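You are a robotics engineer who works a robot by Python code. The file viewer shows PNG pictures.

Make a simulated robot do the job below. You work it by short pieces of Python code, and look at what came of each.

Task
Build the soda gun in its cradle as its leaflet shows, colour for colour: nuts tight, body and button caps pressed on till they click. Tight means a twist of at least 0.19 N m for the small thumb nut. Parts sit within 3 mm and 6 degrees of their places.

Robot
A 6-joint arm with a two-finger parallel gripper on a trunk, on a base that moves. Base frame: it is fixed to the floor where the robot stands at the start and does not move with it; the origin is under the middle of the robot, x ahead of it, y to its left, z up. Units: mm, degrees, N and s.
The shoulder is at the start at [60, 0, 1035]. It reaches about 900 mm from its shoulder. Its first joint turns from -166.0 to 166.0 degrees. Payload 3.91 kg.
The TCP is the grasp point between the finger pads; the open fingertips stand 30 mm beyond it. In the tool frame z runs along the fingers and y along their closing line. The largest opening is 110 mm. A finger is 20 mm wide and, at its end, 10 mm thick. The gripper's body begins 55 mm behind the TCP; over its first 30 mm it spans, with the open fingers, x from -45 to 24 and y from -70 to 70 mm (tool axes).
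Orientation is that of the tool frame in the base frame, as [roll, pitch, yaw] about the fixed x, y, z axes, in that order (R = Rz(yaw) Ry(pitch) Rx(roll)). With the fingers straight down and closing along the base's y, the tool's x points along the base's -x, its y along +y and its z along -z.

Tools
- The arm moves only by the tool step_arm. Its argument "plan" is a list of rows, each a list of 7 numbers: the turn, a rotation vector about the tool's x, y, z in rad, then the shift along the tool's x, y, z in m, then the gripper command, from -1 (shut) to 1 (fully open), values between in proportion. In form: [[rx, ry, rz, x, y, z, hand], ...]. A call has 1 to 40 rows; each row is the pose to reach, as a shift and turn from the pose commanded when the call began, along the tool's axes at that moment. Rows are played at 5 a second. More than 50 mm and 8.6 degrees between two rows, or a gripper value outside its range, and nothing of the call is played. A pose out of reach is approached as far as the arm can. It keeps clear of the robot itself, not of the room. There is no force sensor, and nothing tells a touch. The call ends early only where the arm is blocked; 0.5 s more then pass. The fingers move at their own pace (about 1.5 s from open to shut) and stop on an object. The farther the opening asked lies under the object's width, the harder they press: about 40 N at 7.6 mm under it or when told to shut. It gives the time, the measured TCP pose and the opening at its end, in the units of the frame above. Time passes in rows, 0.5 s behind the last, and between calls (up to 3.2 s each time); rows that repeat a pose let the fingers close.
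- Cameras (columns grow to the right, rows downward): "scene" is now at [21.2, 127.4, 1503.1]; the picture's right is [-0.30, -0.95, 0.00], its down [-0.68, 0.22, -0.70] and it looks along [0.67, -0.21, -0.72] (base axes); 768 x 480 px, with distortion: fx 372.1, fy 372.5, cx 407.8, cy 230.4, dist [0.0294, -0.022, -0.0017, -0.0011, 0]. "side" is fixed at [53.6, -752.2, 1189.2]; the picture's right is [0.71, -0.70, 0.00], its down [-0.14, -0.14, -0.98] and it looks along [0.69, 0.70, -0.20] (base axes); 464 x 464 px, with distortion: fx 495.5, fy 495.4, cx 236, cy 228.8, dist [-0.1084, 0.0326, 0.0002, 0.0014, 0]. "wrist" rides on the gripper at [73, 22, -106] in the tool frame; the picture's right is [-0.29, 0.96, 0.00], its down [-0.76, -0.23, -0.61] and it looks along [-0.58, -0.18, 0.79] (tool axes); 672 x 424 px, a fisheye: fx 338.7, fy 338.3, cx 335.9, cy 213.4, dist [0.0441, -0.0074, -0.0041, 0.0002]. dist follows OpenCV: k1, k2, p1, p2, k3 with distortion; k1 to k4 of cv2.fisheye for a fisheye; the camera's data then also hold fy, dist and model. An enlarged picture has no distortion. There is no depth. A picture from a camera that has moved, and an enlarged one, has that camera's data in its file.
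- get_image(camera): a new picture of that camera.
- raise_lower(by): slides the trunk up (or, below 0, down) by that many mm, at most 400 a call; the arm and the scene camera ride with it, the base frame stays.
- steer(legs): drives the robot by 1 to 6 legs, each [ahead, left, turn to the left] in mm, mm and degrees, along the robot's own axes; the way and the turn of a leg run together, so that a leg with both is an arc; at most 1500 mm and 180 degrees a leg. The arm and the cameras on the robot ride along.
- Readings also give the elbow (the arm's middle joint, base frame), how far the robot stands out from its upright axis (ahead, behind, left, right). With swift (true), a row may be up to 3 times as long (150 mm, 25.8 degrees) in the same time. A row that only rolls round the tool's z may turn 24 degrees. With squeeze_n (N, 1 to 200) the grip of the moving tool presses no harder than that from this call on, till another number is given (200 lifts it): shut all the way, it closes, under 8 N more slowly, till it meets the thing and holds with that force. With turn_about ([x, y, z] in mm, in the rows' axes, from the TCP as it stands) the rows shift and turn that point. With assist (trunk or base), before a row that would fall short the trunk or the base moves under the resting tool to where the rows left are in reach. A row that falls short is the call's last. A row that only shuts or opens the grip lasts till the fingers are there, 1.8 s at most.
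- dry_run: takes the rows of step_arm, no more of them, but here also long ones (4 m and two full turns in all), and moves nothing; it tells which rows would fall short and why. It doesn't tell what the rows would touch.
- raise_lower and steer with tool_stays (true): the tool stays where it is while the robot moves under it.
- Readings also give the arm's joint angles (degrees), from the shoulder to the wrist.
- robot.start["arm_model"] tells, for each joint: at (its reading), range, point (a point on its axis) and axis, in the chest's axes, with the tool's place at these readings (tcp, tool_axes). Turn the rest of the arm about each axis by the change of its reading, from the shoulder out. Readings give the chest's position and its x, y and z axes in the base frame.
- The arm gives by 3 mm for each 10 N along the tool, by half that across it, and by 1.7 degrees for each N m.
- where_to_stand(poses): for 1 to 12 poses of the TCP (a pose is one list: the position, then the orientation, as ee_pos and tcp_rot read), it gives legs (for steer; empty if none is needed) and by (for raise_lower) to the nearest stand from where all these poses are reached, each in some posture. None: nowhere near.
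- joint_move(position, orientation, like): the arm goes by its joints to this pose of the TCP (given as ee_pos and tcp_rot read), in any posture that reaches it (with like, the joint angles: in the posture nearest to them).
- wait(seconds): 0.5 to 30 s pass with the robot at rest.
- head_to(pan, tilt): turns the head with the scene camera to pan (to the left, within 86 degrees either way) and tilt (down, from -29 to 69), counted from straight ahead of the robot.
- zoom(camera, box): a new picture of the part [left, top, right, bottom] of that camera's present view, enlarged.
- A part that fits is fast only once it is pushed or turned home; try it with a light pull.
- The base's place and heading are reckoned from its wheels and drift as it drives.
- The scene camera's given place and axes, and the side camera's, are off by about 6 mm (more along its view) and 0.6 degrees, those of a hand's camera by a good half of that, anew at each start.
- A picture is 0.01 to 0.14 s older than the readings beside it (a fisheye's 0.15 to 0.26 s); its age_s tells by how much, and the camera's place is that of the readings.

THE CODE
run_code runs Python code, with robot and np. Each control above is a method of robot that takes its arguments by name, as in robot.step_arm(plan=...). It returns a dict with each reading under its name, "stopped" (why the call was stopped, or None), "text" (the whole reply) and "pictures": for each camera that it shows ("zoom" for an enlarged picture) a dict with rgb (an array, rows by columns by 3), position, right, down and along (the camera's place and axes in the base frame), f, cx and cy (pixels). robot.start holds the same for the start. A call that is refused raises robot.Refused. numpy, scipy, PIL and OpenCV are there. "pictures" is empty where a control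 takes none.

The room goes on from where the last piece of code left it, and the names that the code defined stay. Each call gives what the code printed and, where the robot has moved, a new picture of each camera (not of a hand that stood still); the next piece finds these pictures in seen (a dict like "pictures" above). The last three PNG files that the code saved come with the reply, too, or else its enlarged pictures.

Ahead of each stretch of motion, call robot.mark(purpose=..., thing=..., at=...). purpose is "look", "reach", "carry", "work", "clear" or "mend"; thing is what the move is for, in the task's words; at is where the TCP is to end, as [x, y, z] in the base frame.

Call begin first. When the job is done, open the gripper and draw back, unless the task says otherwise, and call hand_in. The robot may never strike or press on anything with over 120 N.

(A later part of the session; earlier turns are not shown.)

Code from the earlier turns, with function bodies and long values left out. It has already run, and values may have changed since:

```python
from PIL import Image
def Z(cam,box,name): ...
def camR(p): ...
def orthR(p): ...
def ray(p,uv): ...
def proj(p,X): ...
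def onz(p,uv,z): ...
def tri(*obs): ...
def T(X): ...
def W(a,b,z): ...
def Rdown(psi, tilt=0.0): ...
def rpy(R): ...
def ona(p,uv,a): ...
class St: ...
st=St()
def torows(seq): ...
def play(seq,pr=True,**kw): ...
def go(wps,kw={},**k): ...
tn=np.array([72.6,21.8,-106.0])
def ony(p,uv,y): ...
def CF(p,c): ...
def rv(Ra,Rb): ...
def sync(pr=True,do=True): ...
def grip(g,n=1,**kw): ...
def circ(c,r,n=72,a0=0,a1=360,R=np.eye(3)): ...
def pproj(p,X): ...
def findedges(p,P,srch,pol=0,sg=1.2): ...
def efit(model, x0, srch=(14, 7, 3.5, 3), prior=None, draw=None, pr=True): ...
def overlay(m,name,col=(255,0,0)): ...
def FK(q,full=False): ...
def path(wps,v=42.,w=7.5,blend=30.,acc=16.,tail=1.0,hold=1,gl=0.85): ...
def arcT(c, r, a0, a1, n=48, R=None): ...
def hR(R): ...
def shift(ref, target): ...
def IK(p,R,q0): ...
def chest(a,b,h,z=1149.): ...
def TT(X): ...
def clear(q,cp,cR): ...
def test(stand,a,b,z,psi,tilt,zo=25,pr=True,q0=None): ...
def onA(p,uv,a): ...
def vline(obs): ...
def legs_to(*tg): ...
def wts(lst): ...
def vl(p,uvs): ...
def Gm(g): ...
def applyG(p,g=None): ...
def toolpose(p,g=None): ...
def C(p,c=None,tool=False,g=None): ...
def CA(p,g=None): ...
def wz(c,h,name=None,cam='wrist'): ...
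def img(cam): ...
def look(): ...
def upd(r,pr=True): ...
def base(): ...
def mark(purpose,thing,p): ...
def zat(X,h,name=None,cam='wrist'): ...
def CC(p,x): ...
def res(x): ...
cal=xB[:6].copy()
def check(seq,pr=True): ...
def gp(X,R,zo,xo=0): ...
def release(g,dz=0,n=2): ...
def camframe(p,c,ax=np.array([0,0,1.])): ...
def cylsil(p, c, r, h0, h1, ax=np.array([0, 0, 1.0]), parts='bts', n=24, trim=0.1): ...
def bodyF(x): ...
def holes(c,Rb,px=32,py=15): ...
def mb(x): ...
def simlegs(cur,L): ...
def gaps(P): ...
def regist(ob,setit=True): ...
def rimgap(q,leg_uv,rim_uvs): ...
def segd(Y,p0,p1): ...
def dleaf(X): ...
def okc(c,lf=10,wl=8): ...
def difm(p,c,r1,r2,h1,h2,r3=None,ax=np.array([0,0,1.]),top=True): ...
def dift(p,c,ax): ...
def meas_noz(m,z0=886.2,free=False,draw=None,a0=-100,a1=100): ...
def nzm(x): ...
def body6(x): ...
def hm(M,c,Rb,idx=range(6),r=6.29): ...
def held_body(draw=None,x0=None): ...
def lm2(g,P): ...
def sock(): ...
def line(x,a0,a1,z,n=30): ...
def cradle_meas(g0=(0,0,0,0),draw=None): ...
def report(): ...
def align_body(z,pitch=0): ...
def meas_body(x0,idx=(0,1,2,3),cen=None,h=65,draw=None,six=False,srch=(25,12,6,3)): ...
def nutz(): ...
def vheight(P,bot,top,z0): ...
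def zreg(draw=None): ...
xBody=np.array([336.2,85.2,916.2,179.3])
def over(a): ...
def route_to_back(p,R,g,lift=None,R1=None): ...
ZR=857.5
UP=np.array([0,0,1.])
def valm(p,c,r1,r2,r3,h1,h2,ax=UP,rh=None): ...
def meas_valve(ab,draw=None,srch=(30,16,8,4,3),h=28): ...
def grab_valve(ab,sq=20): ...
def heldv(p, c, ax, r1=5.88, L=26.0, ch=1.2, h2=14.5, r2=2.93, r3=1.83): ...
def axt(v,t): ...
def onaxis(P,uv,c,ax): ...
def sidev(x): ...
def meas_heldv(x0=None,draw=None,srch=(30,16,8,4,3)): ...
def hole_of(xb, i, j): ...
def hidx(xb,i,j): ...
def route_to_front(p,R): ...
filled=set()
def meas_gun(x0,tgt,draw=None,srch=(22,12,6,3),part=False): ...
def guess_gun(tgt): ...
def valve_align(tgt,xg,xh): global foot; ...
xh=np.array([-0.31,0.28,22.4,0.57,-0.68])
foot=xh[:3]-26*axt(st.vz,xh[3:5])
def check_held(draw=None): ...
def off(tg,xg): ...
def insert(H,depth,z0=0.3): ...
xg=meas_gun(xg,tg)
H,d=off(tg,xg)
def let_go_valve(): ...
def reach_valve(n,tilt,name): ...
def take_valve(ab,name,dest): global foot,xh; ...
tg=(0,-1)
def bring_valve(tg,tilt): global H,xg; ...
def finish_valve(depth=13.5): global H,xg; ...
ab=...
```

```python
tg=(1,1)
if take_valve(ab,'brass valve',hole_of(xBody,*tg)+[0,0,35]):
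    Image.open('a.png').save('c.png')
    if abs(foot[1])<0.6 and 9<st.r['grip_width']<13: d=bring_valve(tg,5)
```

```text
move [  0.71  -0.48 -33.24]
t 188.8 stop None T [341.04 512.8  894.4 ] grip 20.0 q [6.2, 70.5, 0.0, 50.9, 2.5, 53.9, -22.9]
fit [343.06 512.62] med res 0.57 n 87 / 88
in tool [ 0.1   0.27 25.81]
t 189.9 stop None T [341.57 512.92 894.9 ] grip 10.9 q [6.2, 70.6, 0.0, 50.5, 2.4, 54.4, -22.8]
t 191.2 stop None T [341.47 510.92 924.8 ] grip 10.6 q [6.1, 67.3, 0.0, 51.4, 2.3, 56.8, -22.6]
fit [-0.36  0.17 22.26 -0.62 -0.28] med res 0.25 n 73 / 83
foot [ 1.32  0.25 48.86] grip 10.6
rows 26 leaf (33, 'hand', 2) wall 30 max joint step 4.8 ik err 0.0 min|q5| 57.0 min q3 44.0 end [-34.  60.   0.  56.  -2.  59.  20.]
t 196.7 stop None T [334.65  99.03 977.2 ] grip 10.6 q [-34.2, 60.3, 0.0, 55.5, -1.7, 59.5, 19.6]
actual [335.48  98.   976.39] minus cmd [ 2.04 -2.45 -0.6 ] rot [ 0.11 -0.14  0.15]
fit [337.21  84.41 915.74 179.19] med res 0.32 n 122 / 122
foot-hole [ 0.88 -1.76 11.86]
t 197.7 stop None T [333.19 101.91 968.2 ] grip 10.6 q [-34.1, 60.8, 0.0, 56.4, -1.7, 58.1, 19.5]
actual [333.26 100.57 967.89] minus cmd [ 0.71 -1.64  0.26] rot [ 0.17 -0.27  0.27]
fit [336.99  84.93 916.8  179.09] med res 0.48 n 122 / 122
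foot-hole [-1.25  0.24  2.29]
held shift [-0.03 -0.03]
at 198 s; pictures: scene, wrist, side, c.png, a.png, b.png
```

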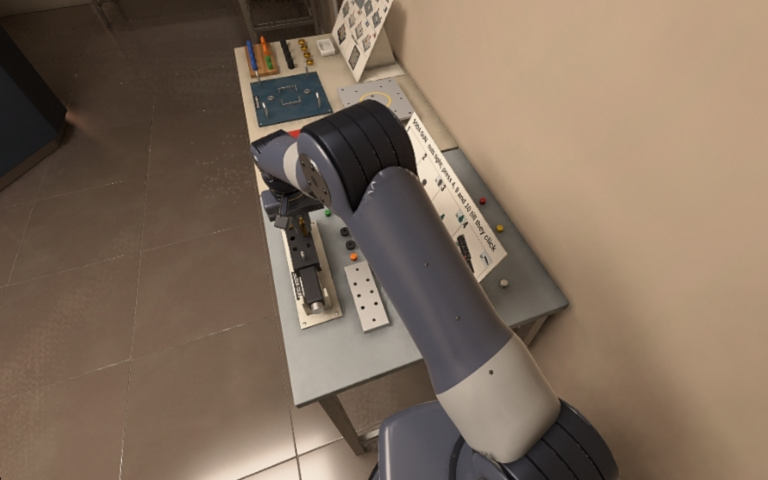

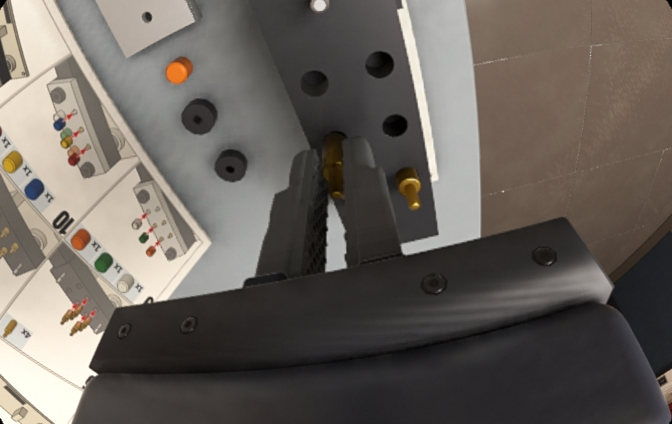

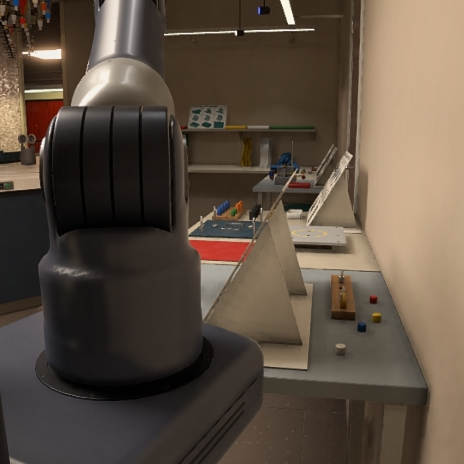

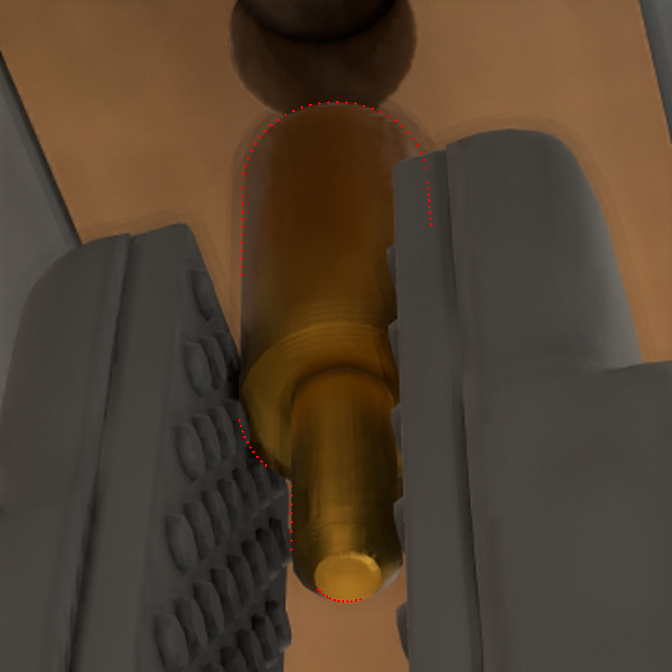

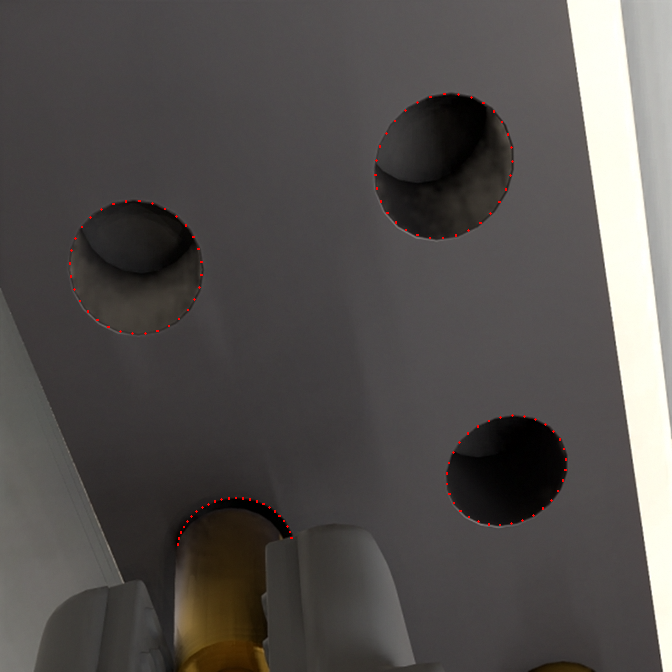

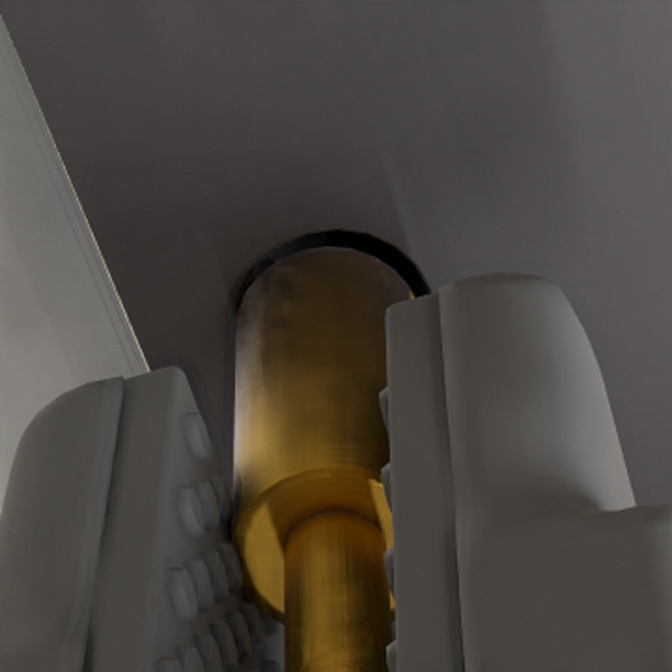

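```python
if finish_valve(14): ab=reach_valve(1,5,'brass valve')
```

```text
t 199.1 stop None T [334.09 100.22 951.9 ] grip 10.6 q [-34.0, 62.4, 0.0, 56.2, -1.7, 56.7, 19.6]
actual [334.07  99.89 951.44] minus cmd [ 0.27 -2.08  0.09] rot [ 0.12 -0.17  0.27]
fit [336.75  84.57 916.14 179.16] med res 0.41 n 118 / 122
foot-hole [ -0.1   -0.05 -13.5 ]
held shift [-0.15 -0.23]
rows 26 leaf (33, 'hand', 18) wall 29 max joint step 5.2 ik err 0.0 min|q5| 46.0 min q3 56.0 end [ 10.  58.   0.  72.   3.  46. -27.]
t 205.2 stop None T [261.87 515.32 926.  ] grip 21.7 q [9.5, 58.0, 0.0, 71.5, 2.9, 46.1, -26.7]
actual [262.12 516.61 925.85] minus cmd [ 2.41  2.61 -0.35] rot [ 0.09 -0.1   0.03]
fit [263.6  513.02] med res 0.53 n 86 / 88
at 205 s; pictures: scene, wrist, side, c.png, a.png
```

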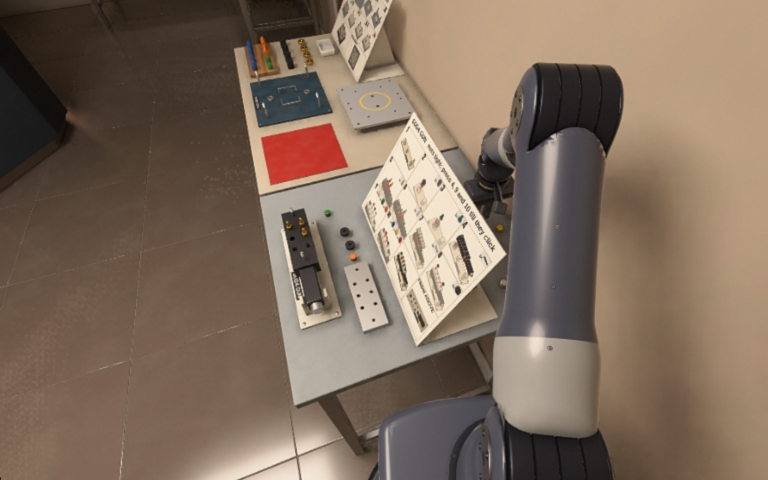

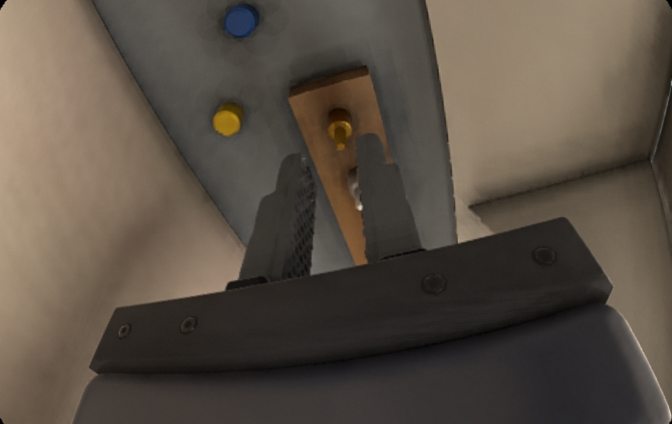

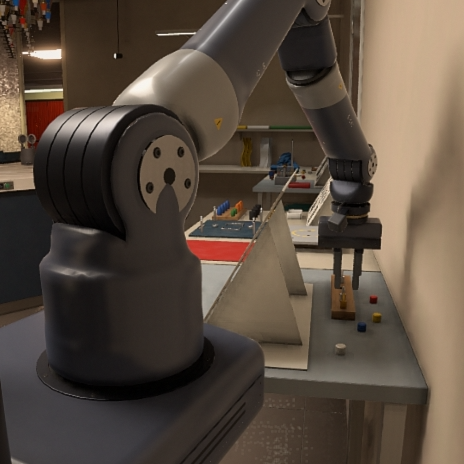

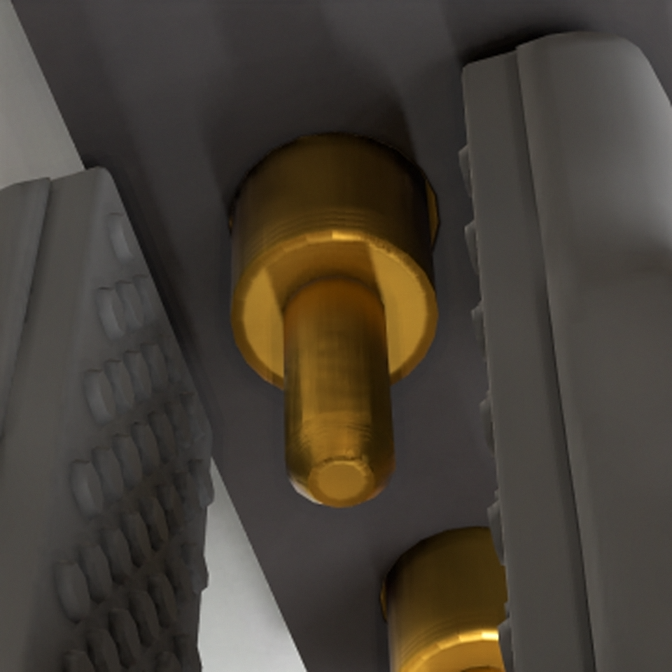

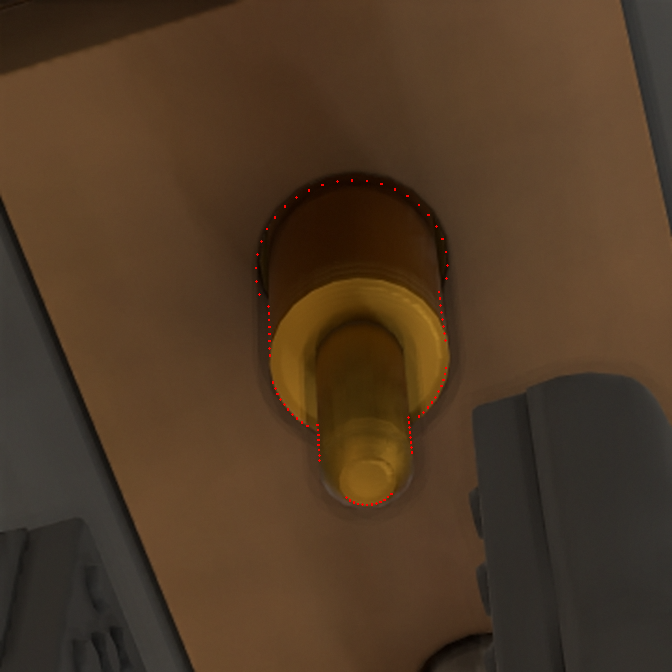

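```python
tg=(1,-1)
if take_valve(ab,'brass valve',hole_of(xBody,*tg)+[0,0,35]):
    Image.open('a.png').save('c.png')
    if abs(foot[1])<0.6 and 9<st.r['grip_width']<13: d=bring_valve(tg,5)
```

```text
move [ -0.77  -3.55 -31.64]
t 206.5 stop None T [259.48 510.81 895.  ] grip 20.6 q [9.2, 61.2, 0.0, 71.9, 3.0, 42.5, -26.5]
fit [262.6  512.25] med res 0.46 n 88 / 88
in tool [-0.9  -0.9  26.58]
t 207.6 stop None T [259.9  510.37 895.4 ] grip 11.0 q [9.2, 61.0, 0.0, 72.1, 3.0, 42.4, -26.4]
t 209.0 stop None T [259.96 510.65 927.4 ] grip 11.0 q [9.1, 57.3, 0.0, 72.4, 2.8, 45.8, -26.1]
fit [ 0.61  0.95 20.7   0.39 -2.11] med res 0.33 n 82 / 83
foot [ 1.5   0.69 47.36] grip 11.0
at 209 s; pictures: scene, wrist, side, b.png, a.png, c.png
```

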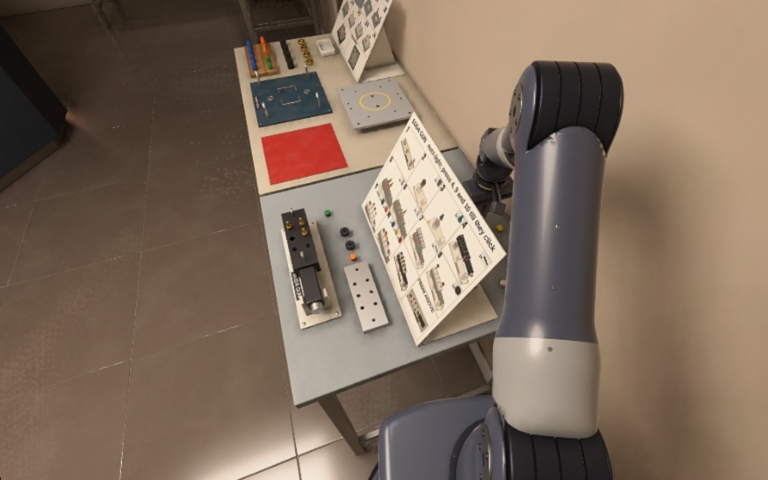

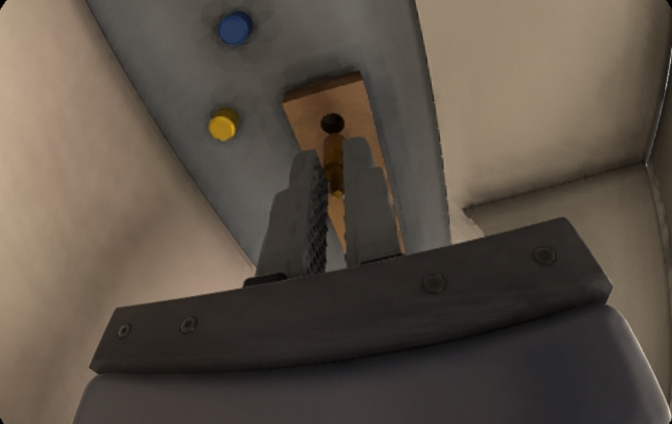

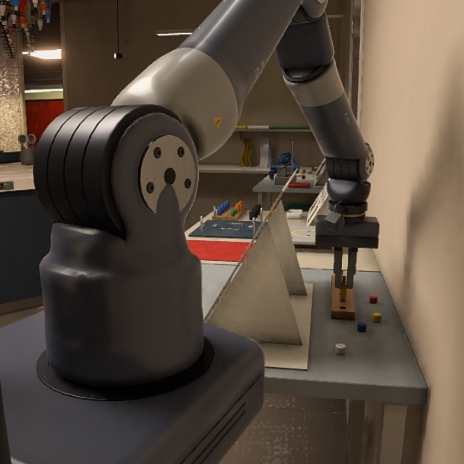

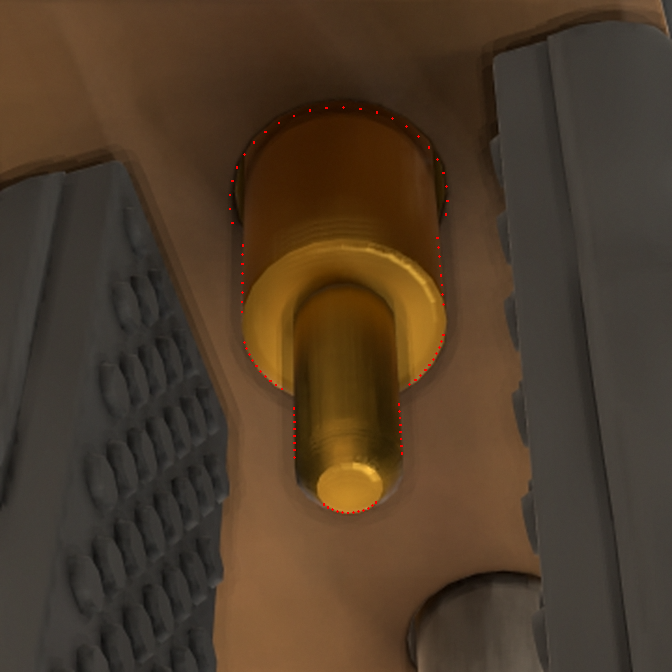

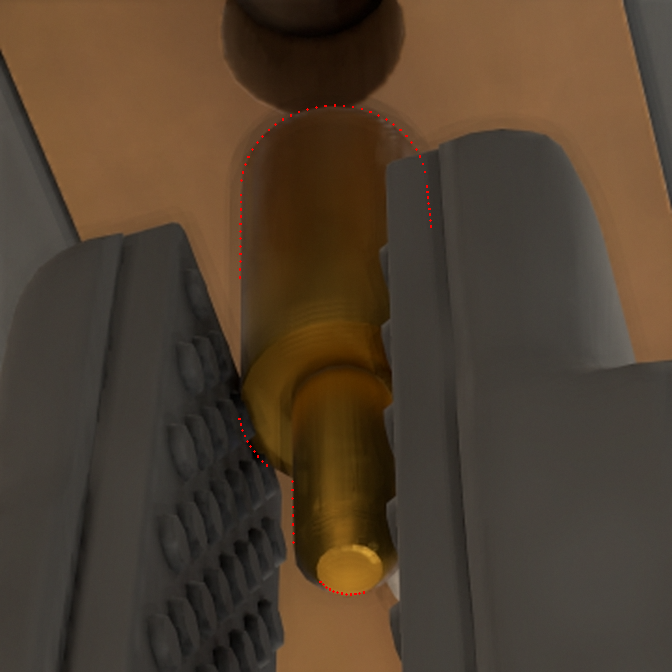

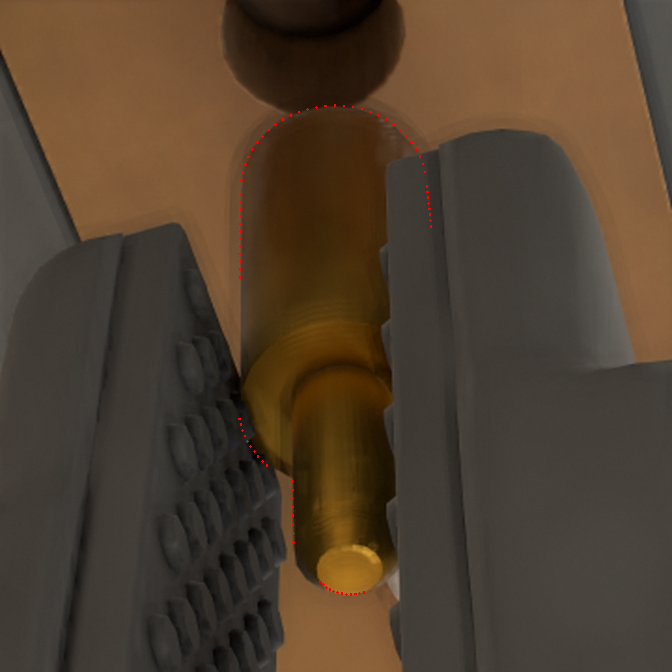

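```python
v=xh[:3]-(tn+cal[3:]); v/=np.linalg.norm(v)
foot=foot+1.0*v; print(foot)
mark('carry','brass valve',hole_of(xBody,*tg)+[0,0,35])
d=bring_valve(tg,5)
```

```text
[ 1.01  0.55 48.21]
rows 27 leaf (32, 'hand', 2) wall 32 max joint step 5.7 ik err 0.0 min|q5| 46.0 min q3 52.0 end [-37.  62.   0.  53.  -2.  61.  23.]
t 215.1 stop None T [333.04  72.12 976.4 ] grip 11.0 q [-36.8, 61.5, 0.0, 53.3, -2.2, 60.6, 22.6]
actual [333.07  71.89 976.13] minus cmd [ 0.25  1.14 -0.18] rot [-0.08 -0.09  0.09]
fit [336.68  86.6  915.76 179.1 ] med res 0.38 n 110 / 110
foot-hole [-0.25 -0.2  12.25]
t 216.2 stop None T [332.57  71.92 967.8 ] grip 11.0 q [-36.8, 62.3, 0.0, 53.3, -2.2, 59.8, 22.7]
actual [333.64  70.81 967.55] minus cmd [ 0.58 -0.14  0.98] rot [-0.15 -0.03  0.05]
fit [337.52  84.65 915.68 179.12] med res 0.37 n 110 / 110
foot-hole [-0.47  0.73  3.75]
held shift [-0.   -0.04]
at 216 s; pictures: scene, wrist, side, a.png, b.png
```

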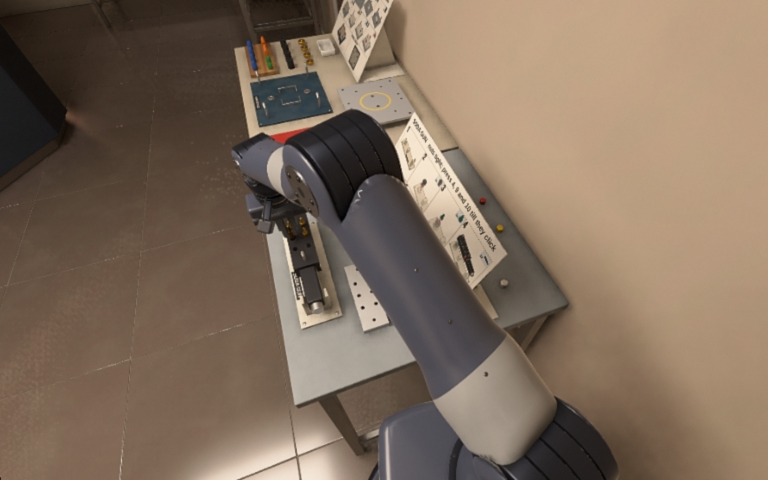

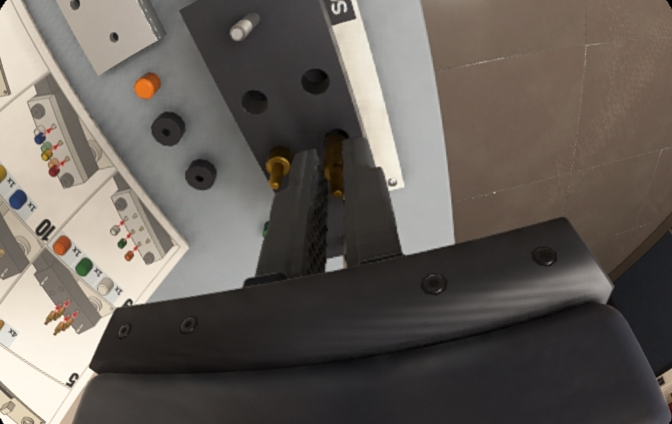

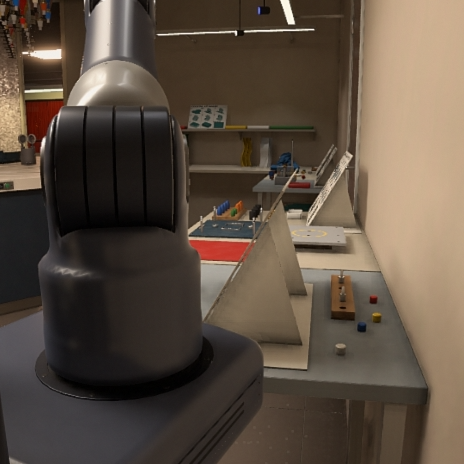

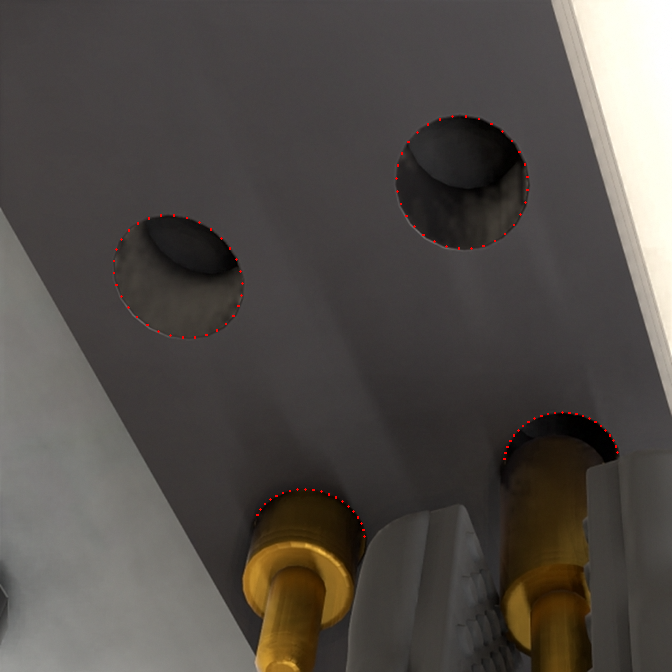

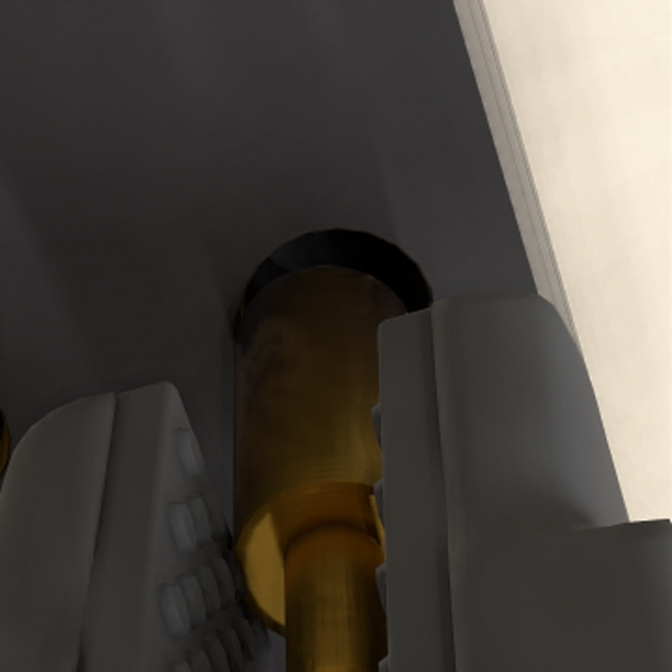

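```python
if finish_valve(14):
    ab=reach_valve(5,15,'steel valve')
```

```text
t 217.5 stop None T [333.11  69.87 952.2 ] grip 11.0 q [-36.9, 63.8, 0.0, 53.3, -2.2, 58.3, 22.8]
actual [331.58  70.01 951.45] minus cmd [-1.96 -0.21  2.64] rot [-0.17 -0.1  -0.01]
fit [335.83  84.83 914.97 179.23] med res 0.39 n 105 / 110
foot-hole [ -0.93  -0.22 -11.64]
held shift [-0.13 -0.23]
rows 27 leaf (31, 'hand', 23) wall 31 max joint step 5.9 ik err 0.0 min|q5| 54.0 min q3 37.0 end [  5.  74.   0.  38.   6.  54. -23.]
t 224.6 stop None T [415.79 512.73 925.9 ] grip 20.8 q [4.9, 74.1, 0.0, 37.8, 6.4, 54.1, -23.1]
actual [417.56 511.84 926.94] minus cmd [ 2.36 -0.96  1.54] rot [ 0.12 -0.01 -0.03]
fit [425.48 510.82] med res 1.41 n 88 / 88
at 225 s; pictures: scene, wrist, side, c.png, a.png
```

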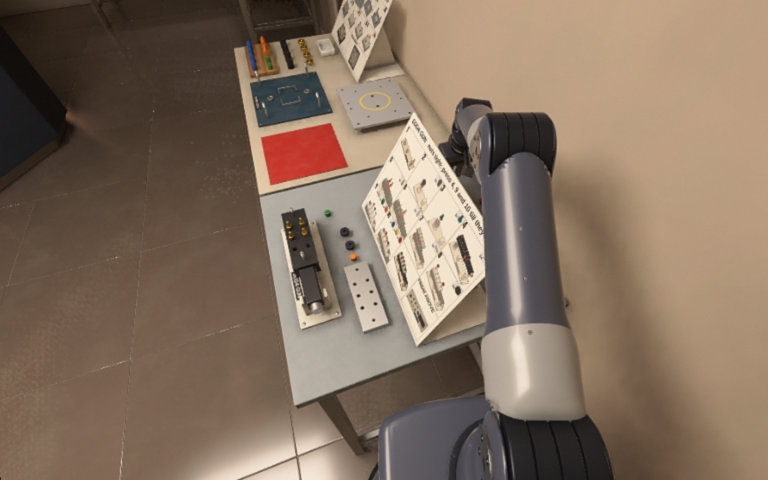

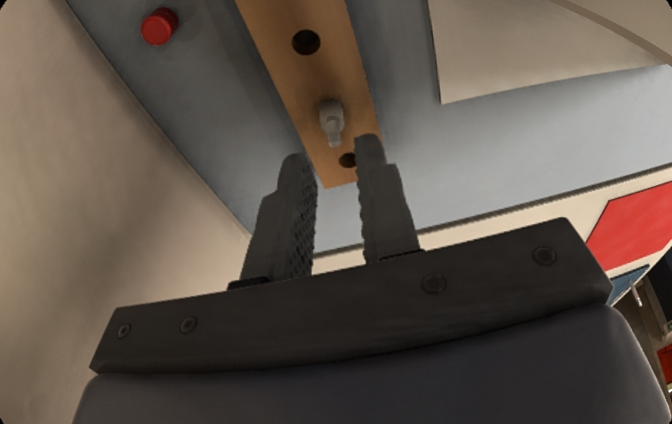

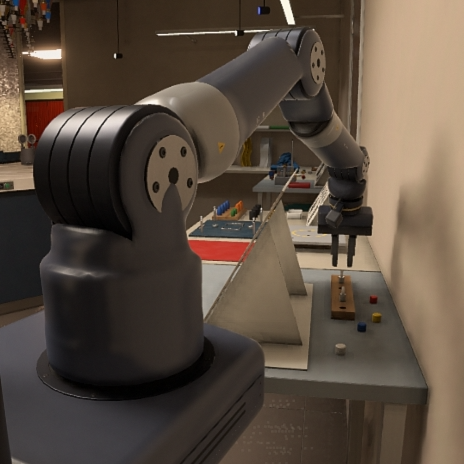

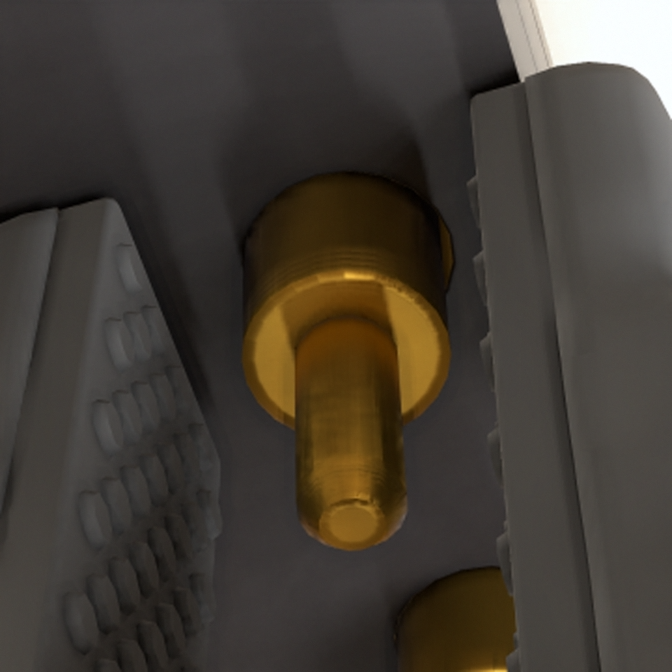

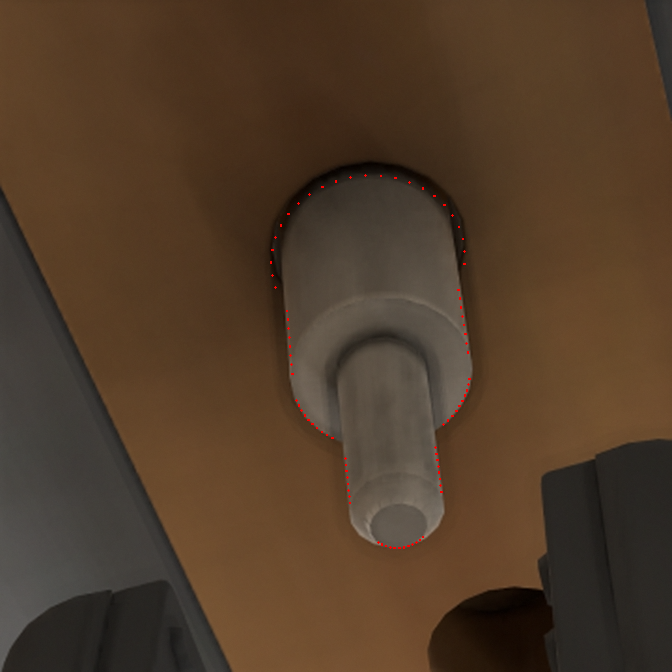

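```python
M=CA(zat(W(ab[0],ab[1],870),28))
x=efit(lambda x:valm(M,W(x[0],x[1],x[2]),5.84,2.9,1.82,x[3],x[4],rh=6.68),[ab[0]-1,ab[1],ZR+1,13,27.4],srch=(16,8,4,3),draw='a.png',prior=lambda x:[(x[2]-ZR)*1])
z=zat(W(ab[0]-20,ab[1],862),70,'b.png')
```

```text
fit [422.85 510.33 860.03  13.65  27.92] med res 0.23 n 89 / 89
at 225 s; pictures: a.png, b.png
```

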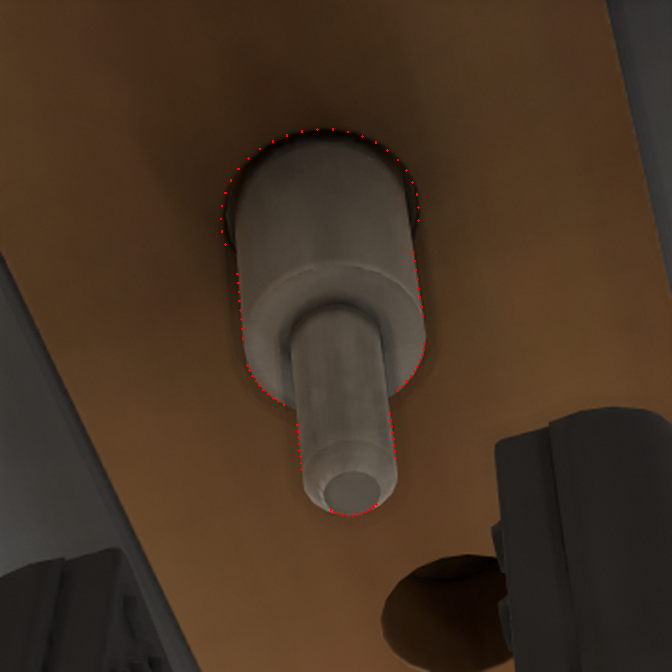

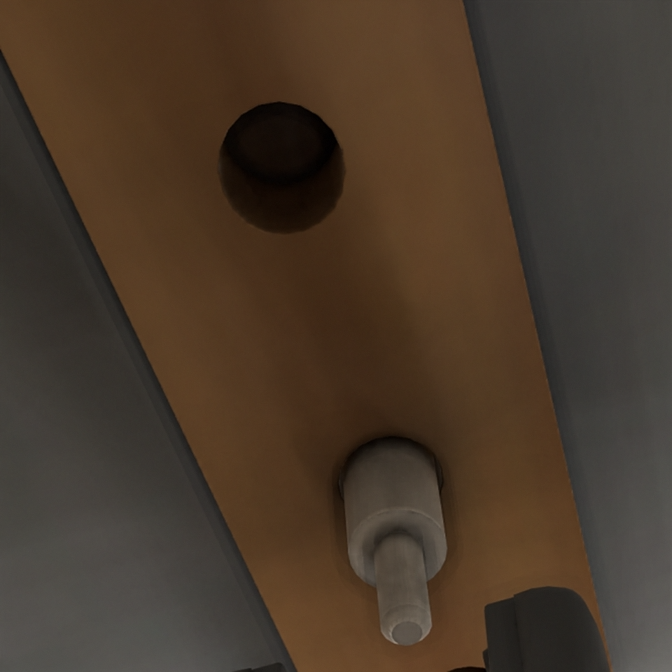

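```python
def meas_valve3(x0,draw=None,srch=(30,16,8,4,3),h=28,wz_=3):
    M=CA(zat(W(x0[0],x0[1],870),h)); z0=ZR+0.7*(st.ap[2]-st.cp[2])
    return efit(lambda x:valm(M,W(*x),5.86,2.92,1.82,13.2,27.6,rh=6.68),[x0[0],x0[1],z0],srch=srch,draw=draw,prior=lambda x:[(x[2]-z0)*wz_])
def take_valve3(x,name,dest):
    global xh,foot
    pg=shift([0,0,26.3],W(x[0],x[1],x[2]+10.5)); print('move',T(pg)-T(st.cp))
    go([(pg+[0,0,14],None,21),(pg,None,20)],hold=1,blend=5); sync(do=False)
    x2=meas_valve3(x,'b.png'); d=st.aR.T@(W(x2[0],x2[1],x2[2]+10.5)-st.ap); print('in tool',d)
    if abs(d[0])>3 or abs(d[1])>1.6: print('NOT CLOSED'); return False
    p=st.cp+st.cR[:,1]*d[1]*(abs(d[1])>0.4)
    st.vz=st.aR.T@UP; c=st.aR.T@(W(*x2)-st.ap); c[1]=0; st.vc=c; print('expected top',c+st.vz*13.2,'foot',c-st.vz*12.8)
    play([(p,st.cR,20)]*int(abs(d[1])>0.4)+[(p,st.cR,0)],squeeze_n=20)
    mark('carry',name,dest)
    go([(st.cp+[0,0,32],None,None)],v=12,hold=0,tail=1.5); look()
    xh,foot,vax=meas_heldv(draw='a.png',srch=(45,30,16,8,4,3))
    print('foot',foot,'grip',st.r['grip_width'])
    return True
x=meas_valve3([423.5,510.5],srch=(16,8,4,3))
tg=(2,1)
take_valve3(x,'steel valve',hole_of(xBody,*tg)+[0,0,35])
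```

```text
fit [422.34 510.22 860.95] med res 0.7 n 89 / 89
move [ -2.02  -1.56 -30.09]
t 225.9 stop None T [412.82 512.65 897.1 ] grip 20.8 q [4.9, 76.4, 0.0, 38.5, 6.7, 51.1, -23.7]
actual [413.47 511.74 895.4 ] minus cmd [0.3  0.51 0.08] rot [ 0.08 -0.04  0.01]
fit [421.17 511.71 859.07] med res 0.91 n 89 / 89
in tool [-0.77  0.   26.94]
expected top [-1.46  0.02 24.33] foot [ 5.25 -0.02 49.45]
t 227.0 stop None T [412.61 511.54 896.5 ] grip 10.6 q [4.9, 76.5, 0.0, 38.3, 6.6, 51.3, -23.5]
t 228.2 stop None T [414.08 510.61 927.6 ] grip 10.6 q [4.8, 73.4, 0.0, 38.8, 6.3, 53.9, -23.0]
fit [-2.36  0.49 24.62  1.44 -1.14] med res 0.22 n 78 / 83
foot [ 3.85 -0.18 49.86] grip 10.6
at 228 s; pictures: scene, wrist, side, b.png, a.png
```

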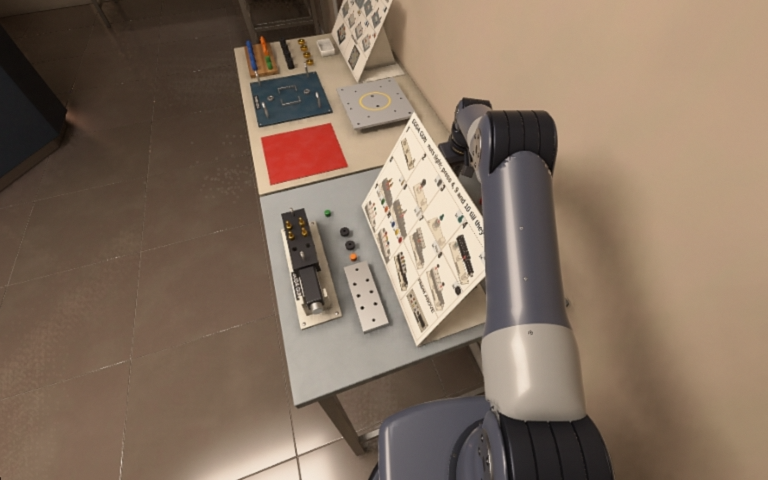

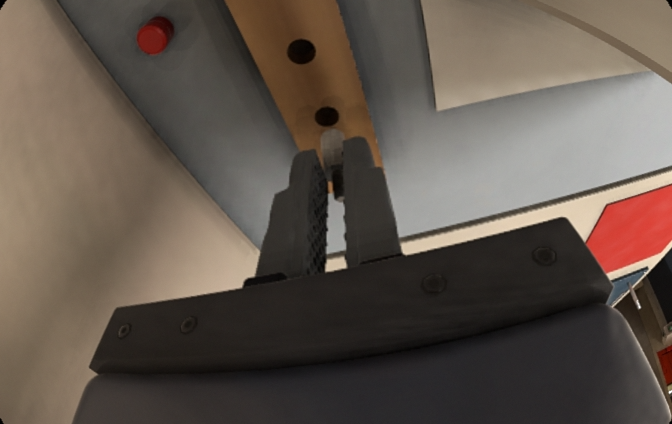

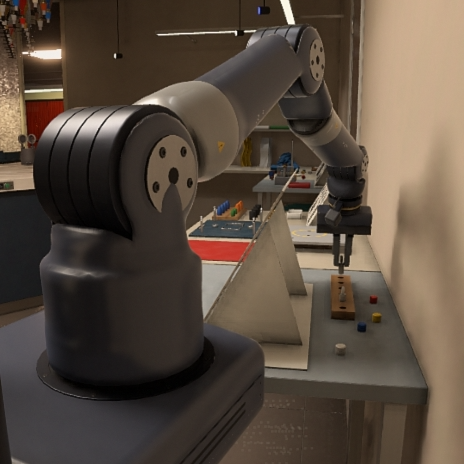

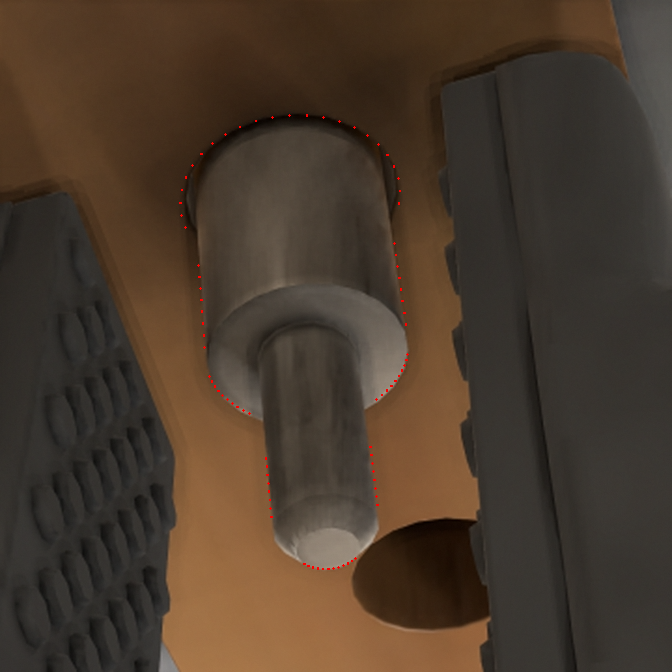

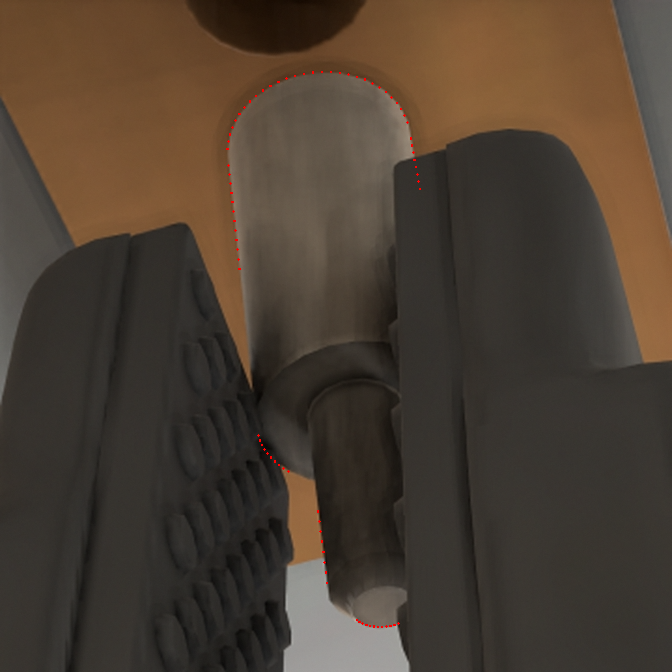

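```python
v=xh[:3]-(tn+cal[3:]); v/=np.linalg.norm(v)
foot=foot+0.5*v; print(foot)
d=bring_valve(tg,15)
```

```text
[ 3.6  -0.25 50.29]
rows 27 leaf (31, 'hand', 0) wall 31 max joint step 5.8 ik err 0.0 min|q5| 40.0 min q3 38.0 end [-37.  52.   0.  75.  -9.  40.  28.]
t 233.7 stop None T [294.22  98.51 977.5 ] grip 10.6 q [-36.9, 51.4, 0.0, 74.8, -8.3, 40.2, 27.5]
actual [293.4  100.89 978.1 ] minus cmd [-1.44  0.55  0.4 ] rot [ 0.05 -0.22 -0.03]
fit [337.02  86.48 916.05 179.23] med res 0.35 n 58 / 58
foot-hole [-2.48 -0.8  12.51]
t 234.8 stop None T [295.57  99.9  969.7 ] grip 10.6 q [-36.7, 52.6, 0.0, 74.3, -8.4, 39.5, 27.4]
actual [296.61  99.29 969.05] minus cmd [-0.71 -1.86  1.36] rot [ 0.09 -0.24  0.09]
fit [336.73  84.01 916.48 179.16] med res 0.3 n 58 / 58
foot-hole [ 0.99 -0.03  3.03]
held shift [-0.02 -0.03]
at 235 s; pictures: scene, wrist, side, a.png, b.png
```

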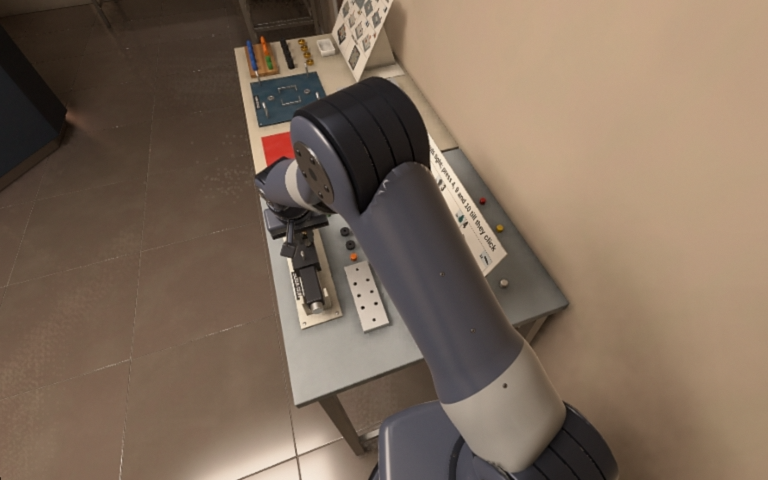

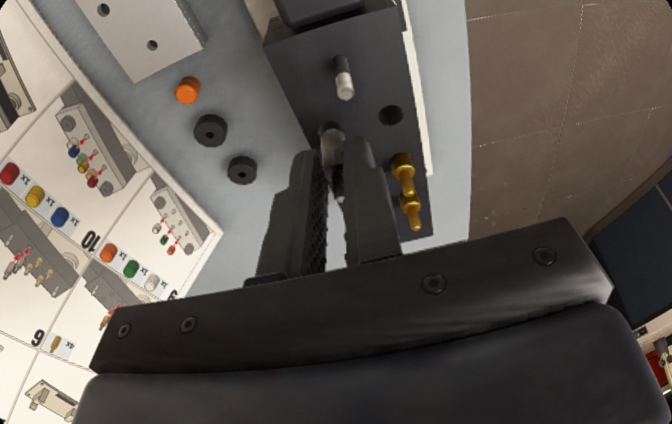

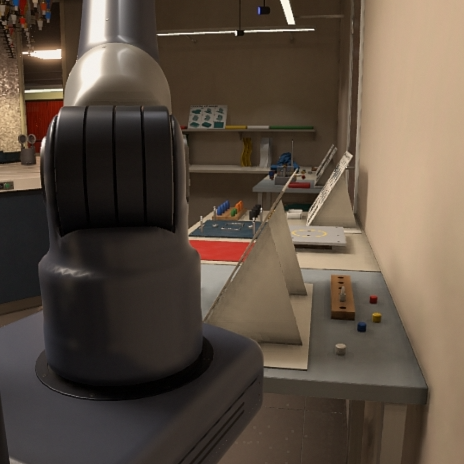

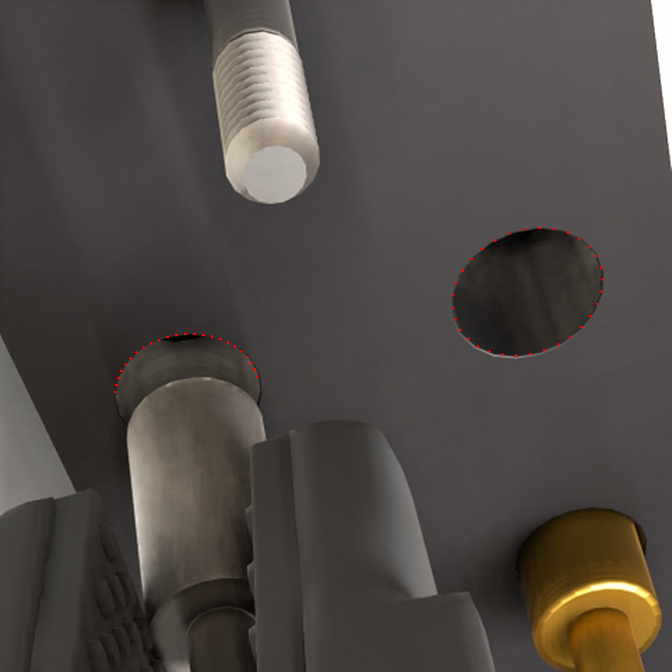

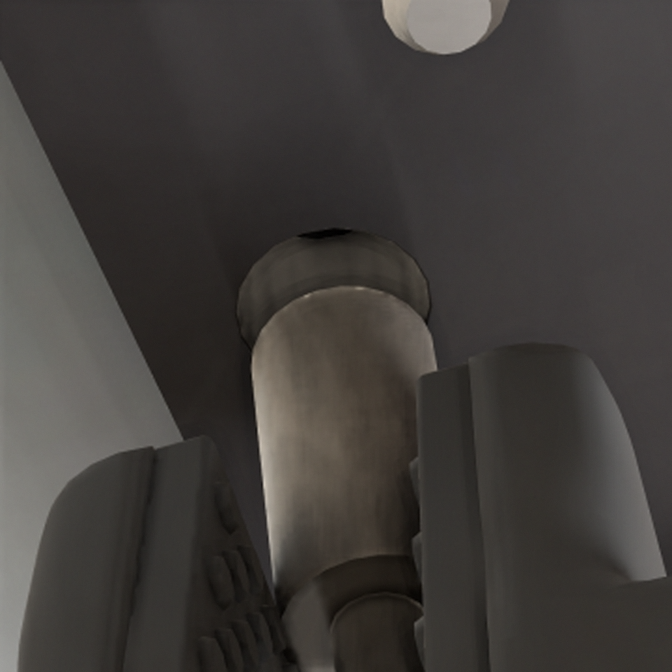

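```python
if finish_valve(13):
    ab=reach_valve(2,5,'steel valve')
```

```text
t 236.1 stop None T [292.9 101.  958.5] grip 10.6 q [-36.7, 53.6, 0.0, 74.9, -8.8, 37.7, 27.9]
actual [293.29 100.32 957.58] minus cmd [-3.04 -0.85  5.92] rot [0.16 0.08 0.11]
fit [337.08  83.6  915.48 176.86] med res 0.4 n 53 / 58
foot-hole [-3.05  0.09 -7.39]
held shift [-0.07 -0.16]
NOT SEATED
at 236 s; pictures: scene, wrist, side, c.png
```

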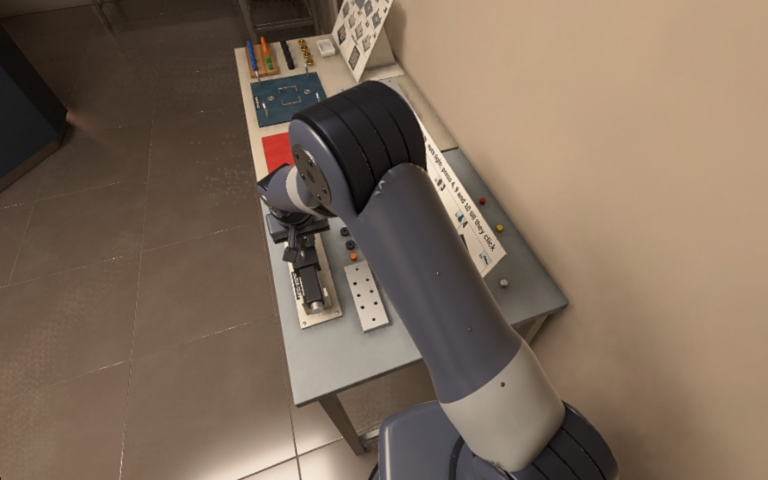

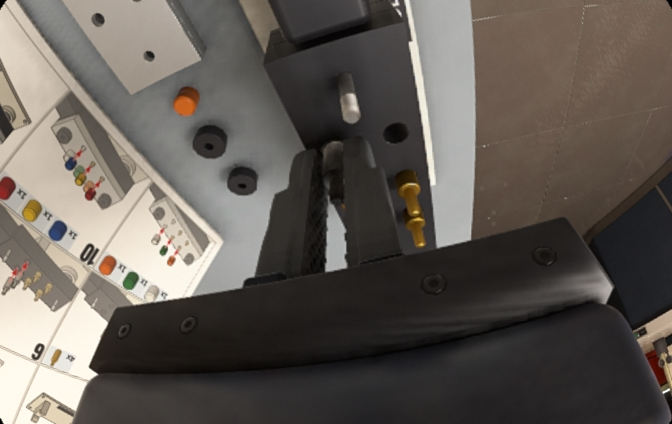

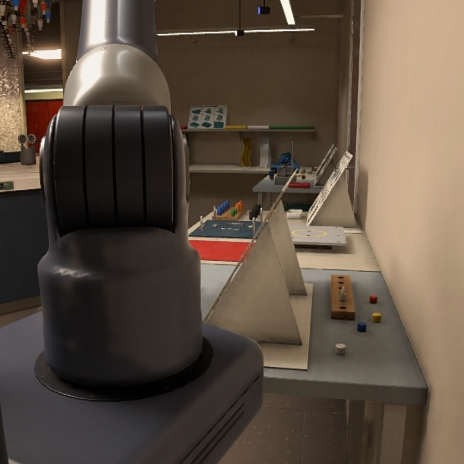

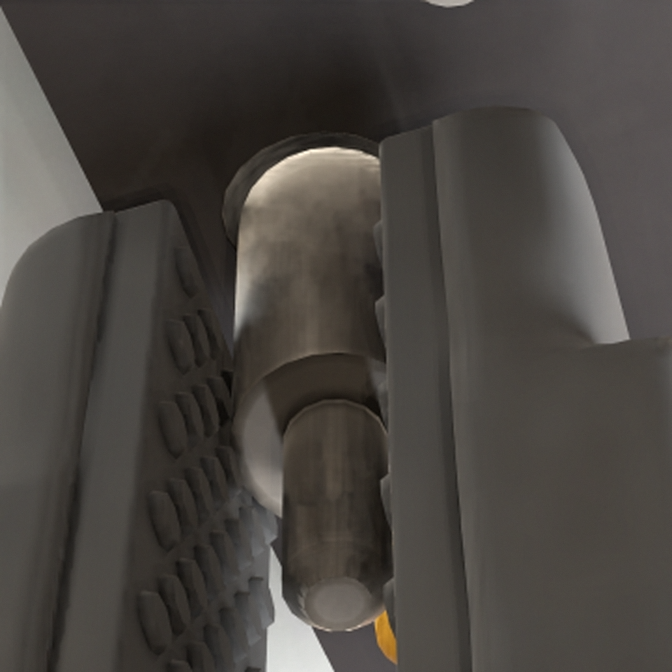

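```python
sync(do=False)
def meas_gun2(x0,draw=None,srch=(12,6,3),feat=((2,-1,'f'),(2,1,'p')),stud=True):
    wr=CA(st.w); U=np.array([proj(wr,hole_of(x0,i,j)) for i,j,_ in feat]+[proj(wr,bodyF(x0)[0]+bodyF(x0)[1][:,0]*68+[0,0,29])]); cen=(U.max(0)+U.min(0))/2; h=max((U.max(0)-U.min(0)).max()/2+26,45)
    M=CA(wz(cen,h))
    def m(x):
        o=[]
        for i,j,k in feat:
            hh=hole_of(x,i,j); F,_d=camframe(M,hh)
            o.append((M,circ(hh,6.29,32,R=F) if k=='f' else circ(hh,6.29,16,-80,10,F),0))
        if stud:
            c,Rb=bodyF(x); s=c+Rb[:,0]*68
            o+=cylsil(M,s,2.9,2,26,parts='s',n=24)+[(M,circ(s+[0,0,29],1.96,16),0)]
        return o
    return efit(m,x0[:4],srch=srch,draw=draw,prior=lambda x:[(x[3]-179.2)*6,(x[2]-916.3)*1.0])
xg=meas_gun2([336.7,84.5,916,179.2],'a.png',srch=(22,12,6,3),feat=((2,-1,'f'),)); H,d=off(tg,xg)
xh2,foot2,vax=meas_heldv(x0=xh,draw='b.png',srch=(8,4,3))
```

```text
actual [293.29 100.32 957.58] minus cmd [-3.04 -0.85  5.92] rot [0.16 0.08 0.11]
fit [336.27  84.95 915.78 179.16] med res 0.4 n 63 / 74
foot-hole [-1.59 -0.   -7.69]
fit [-3.23  0.26 25.34  0.88  0.45] med res 0.56 n 41 / 83
at 236 s; pictures: a.png, b.png
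```

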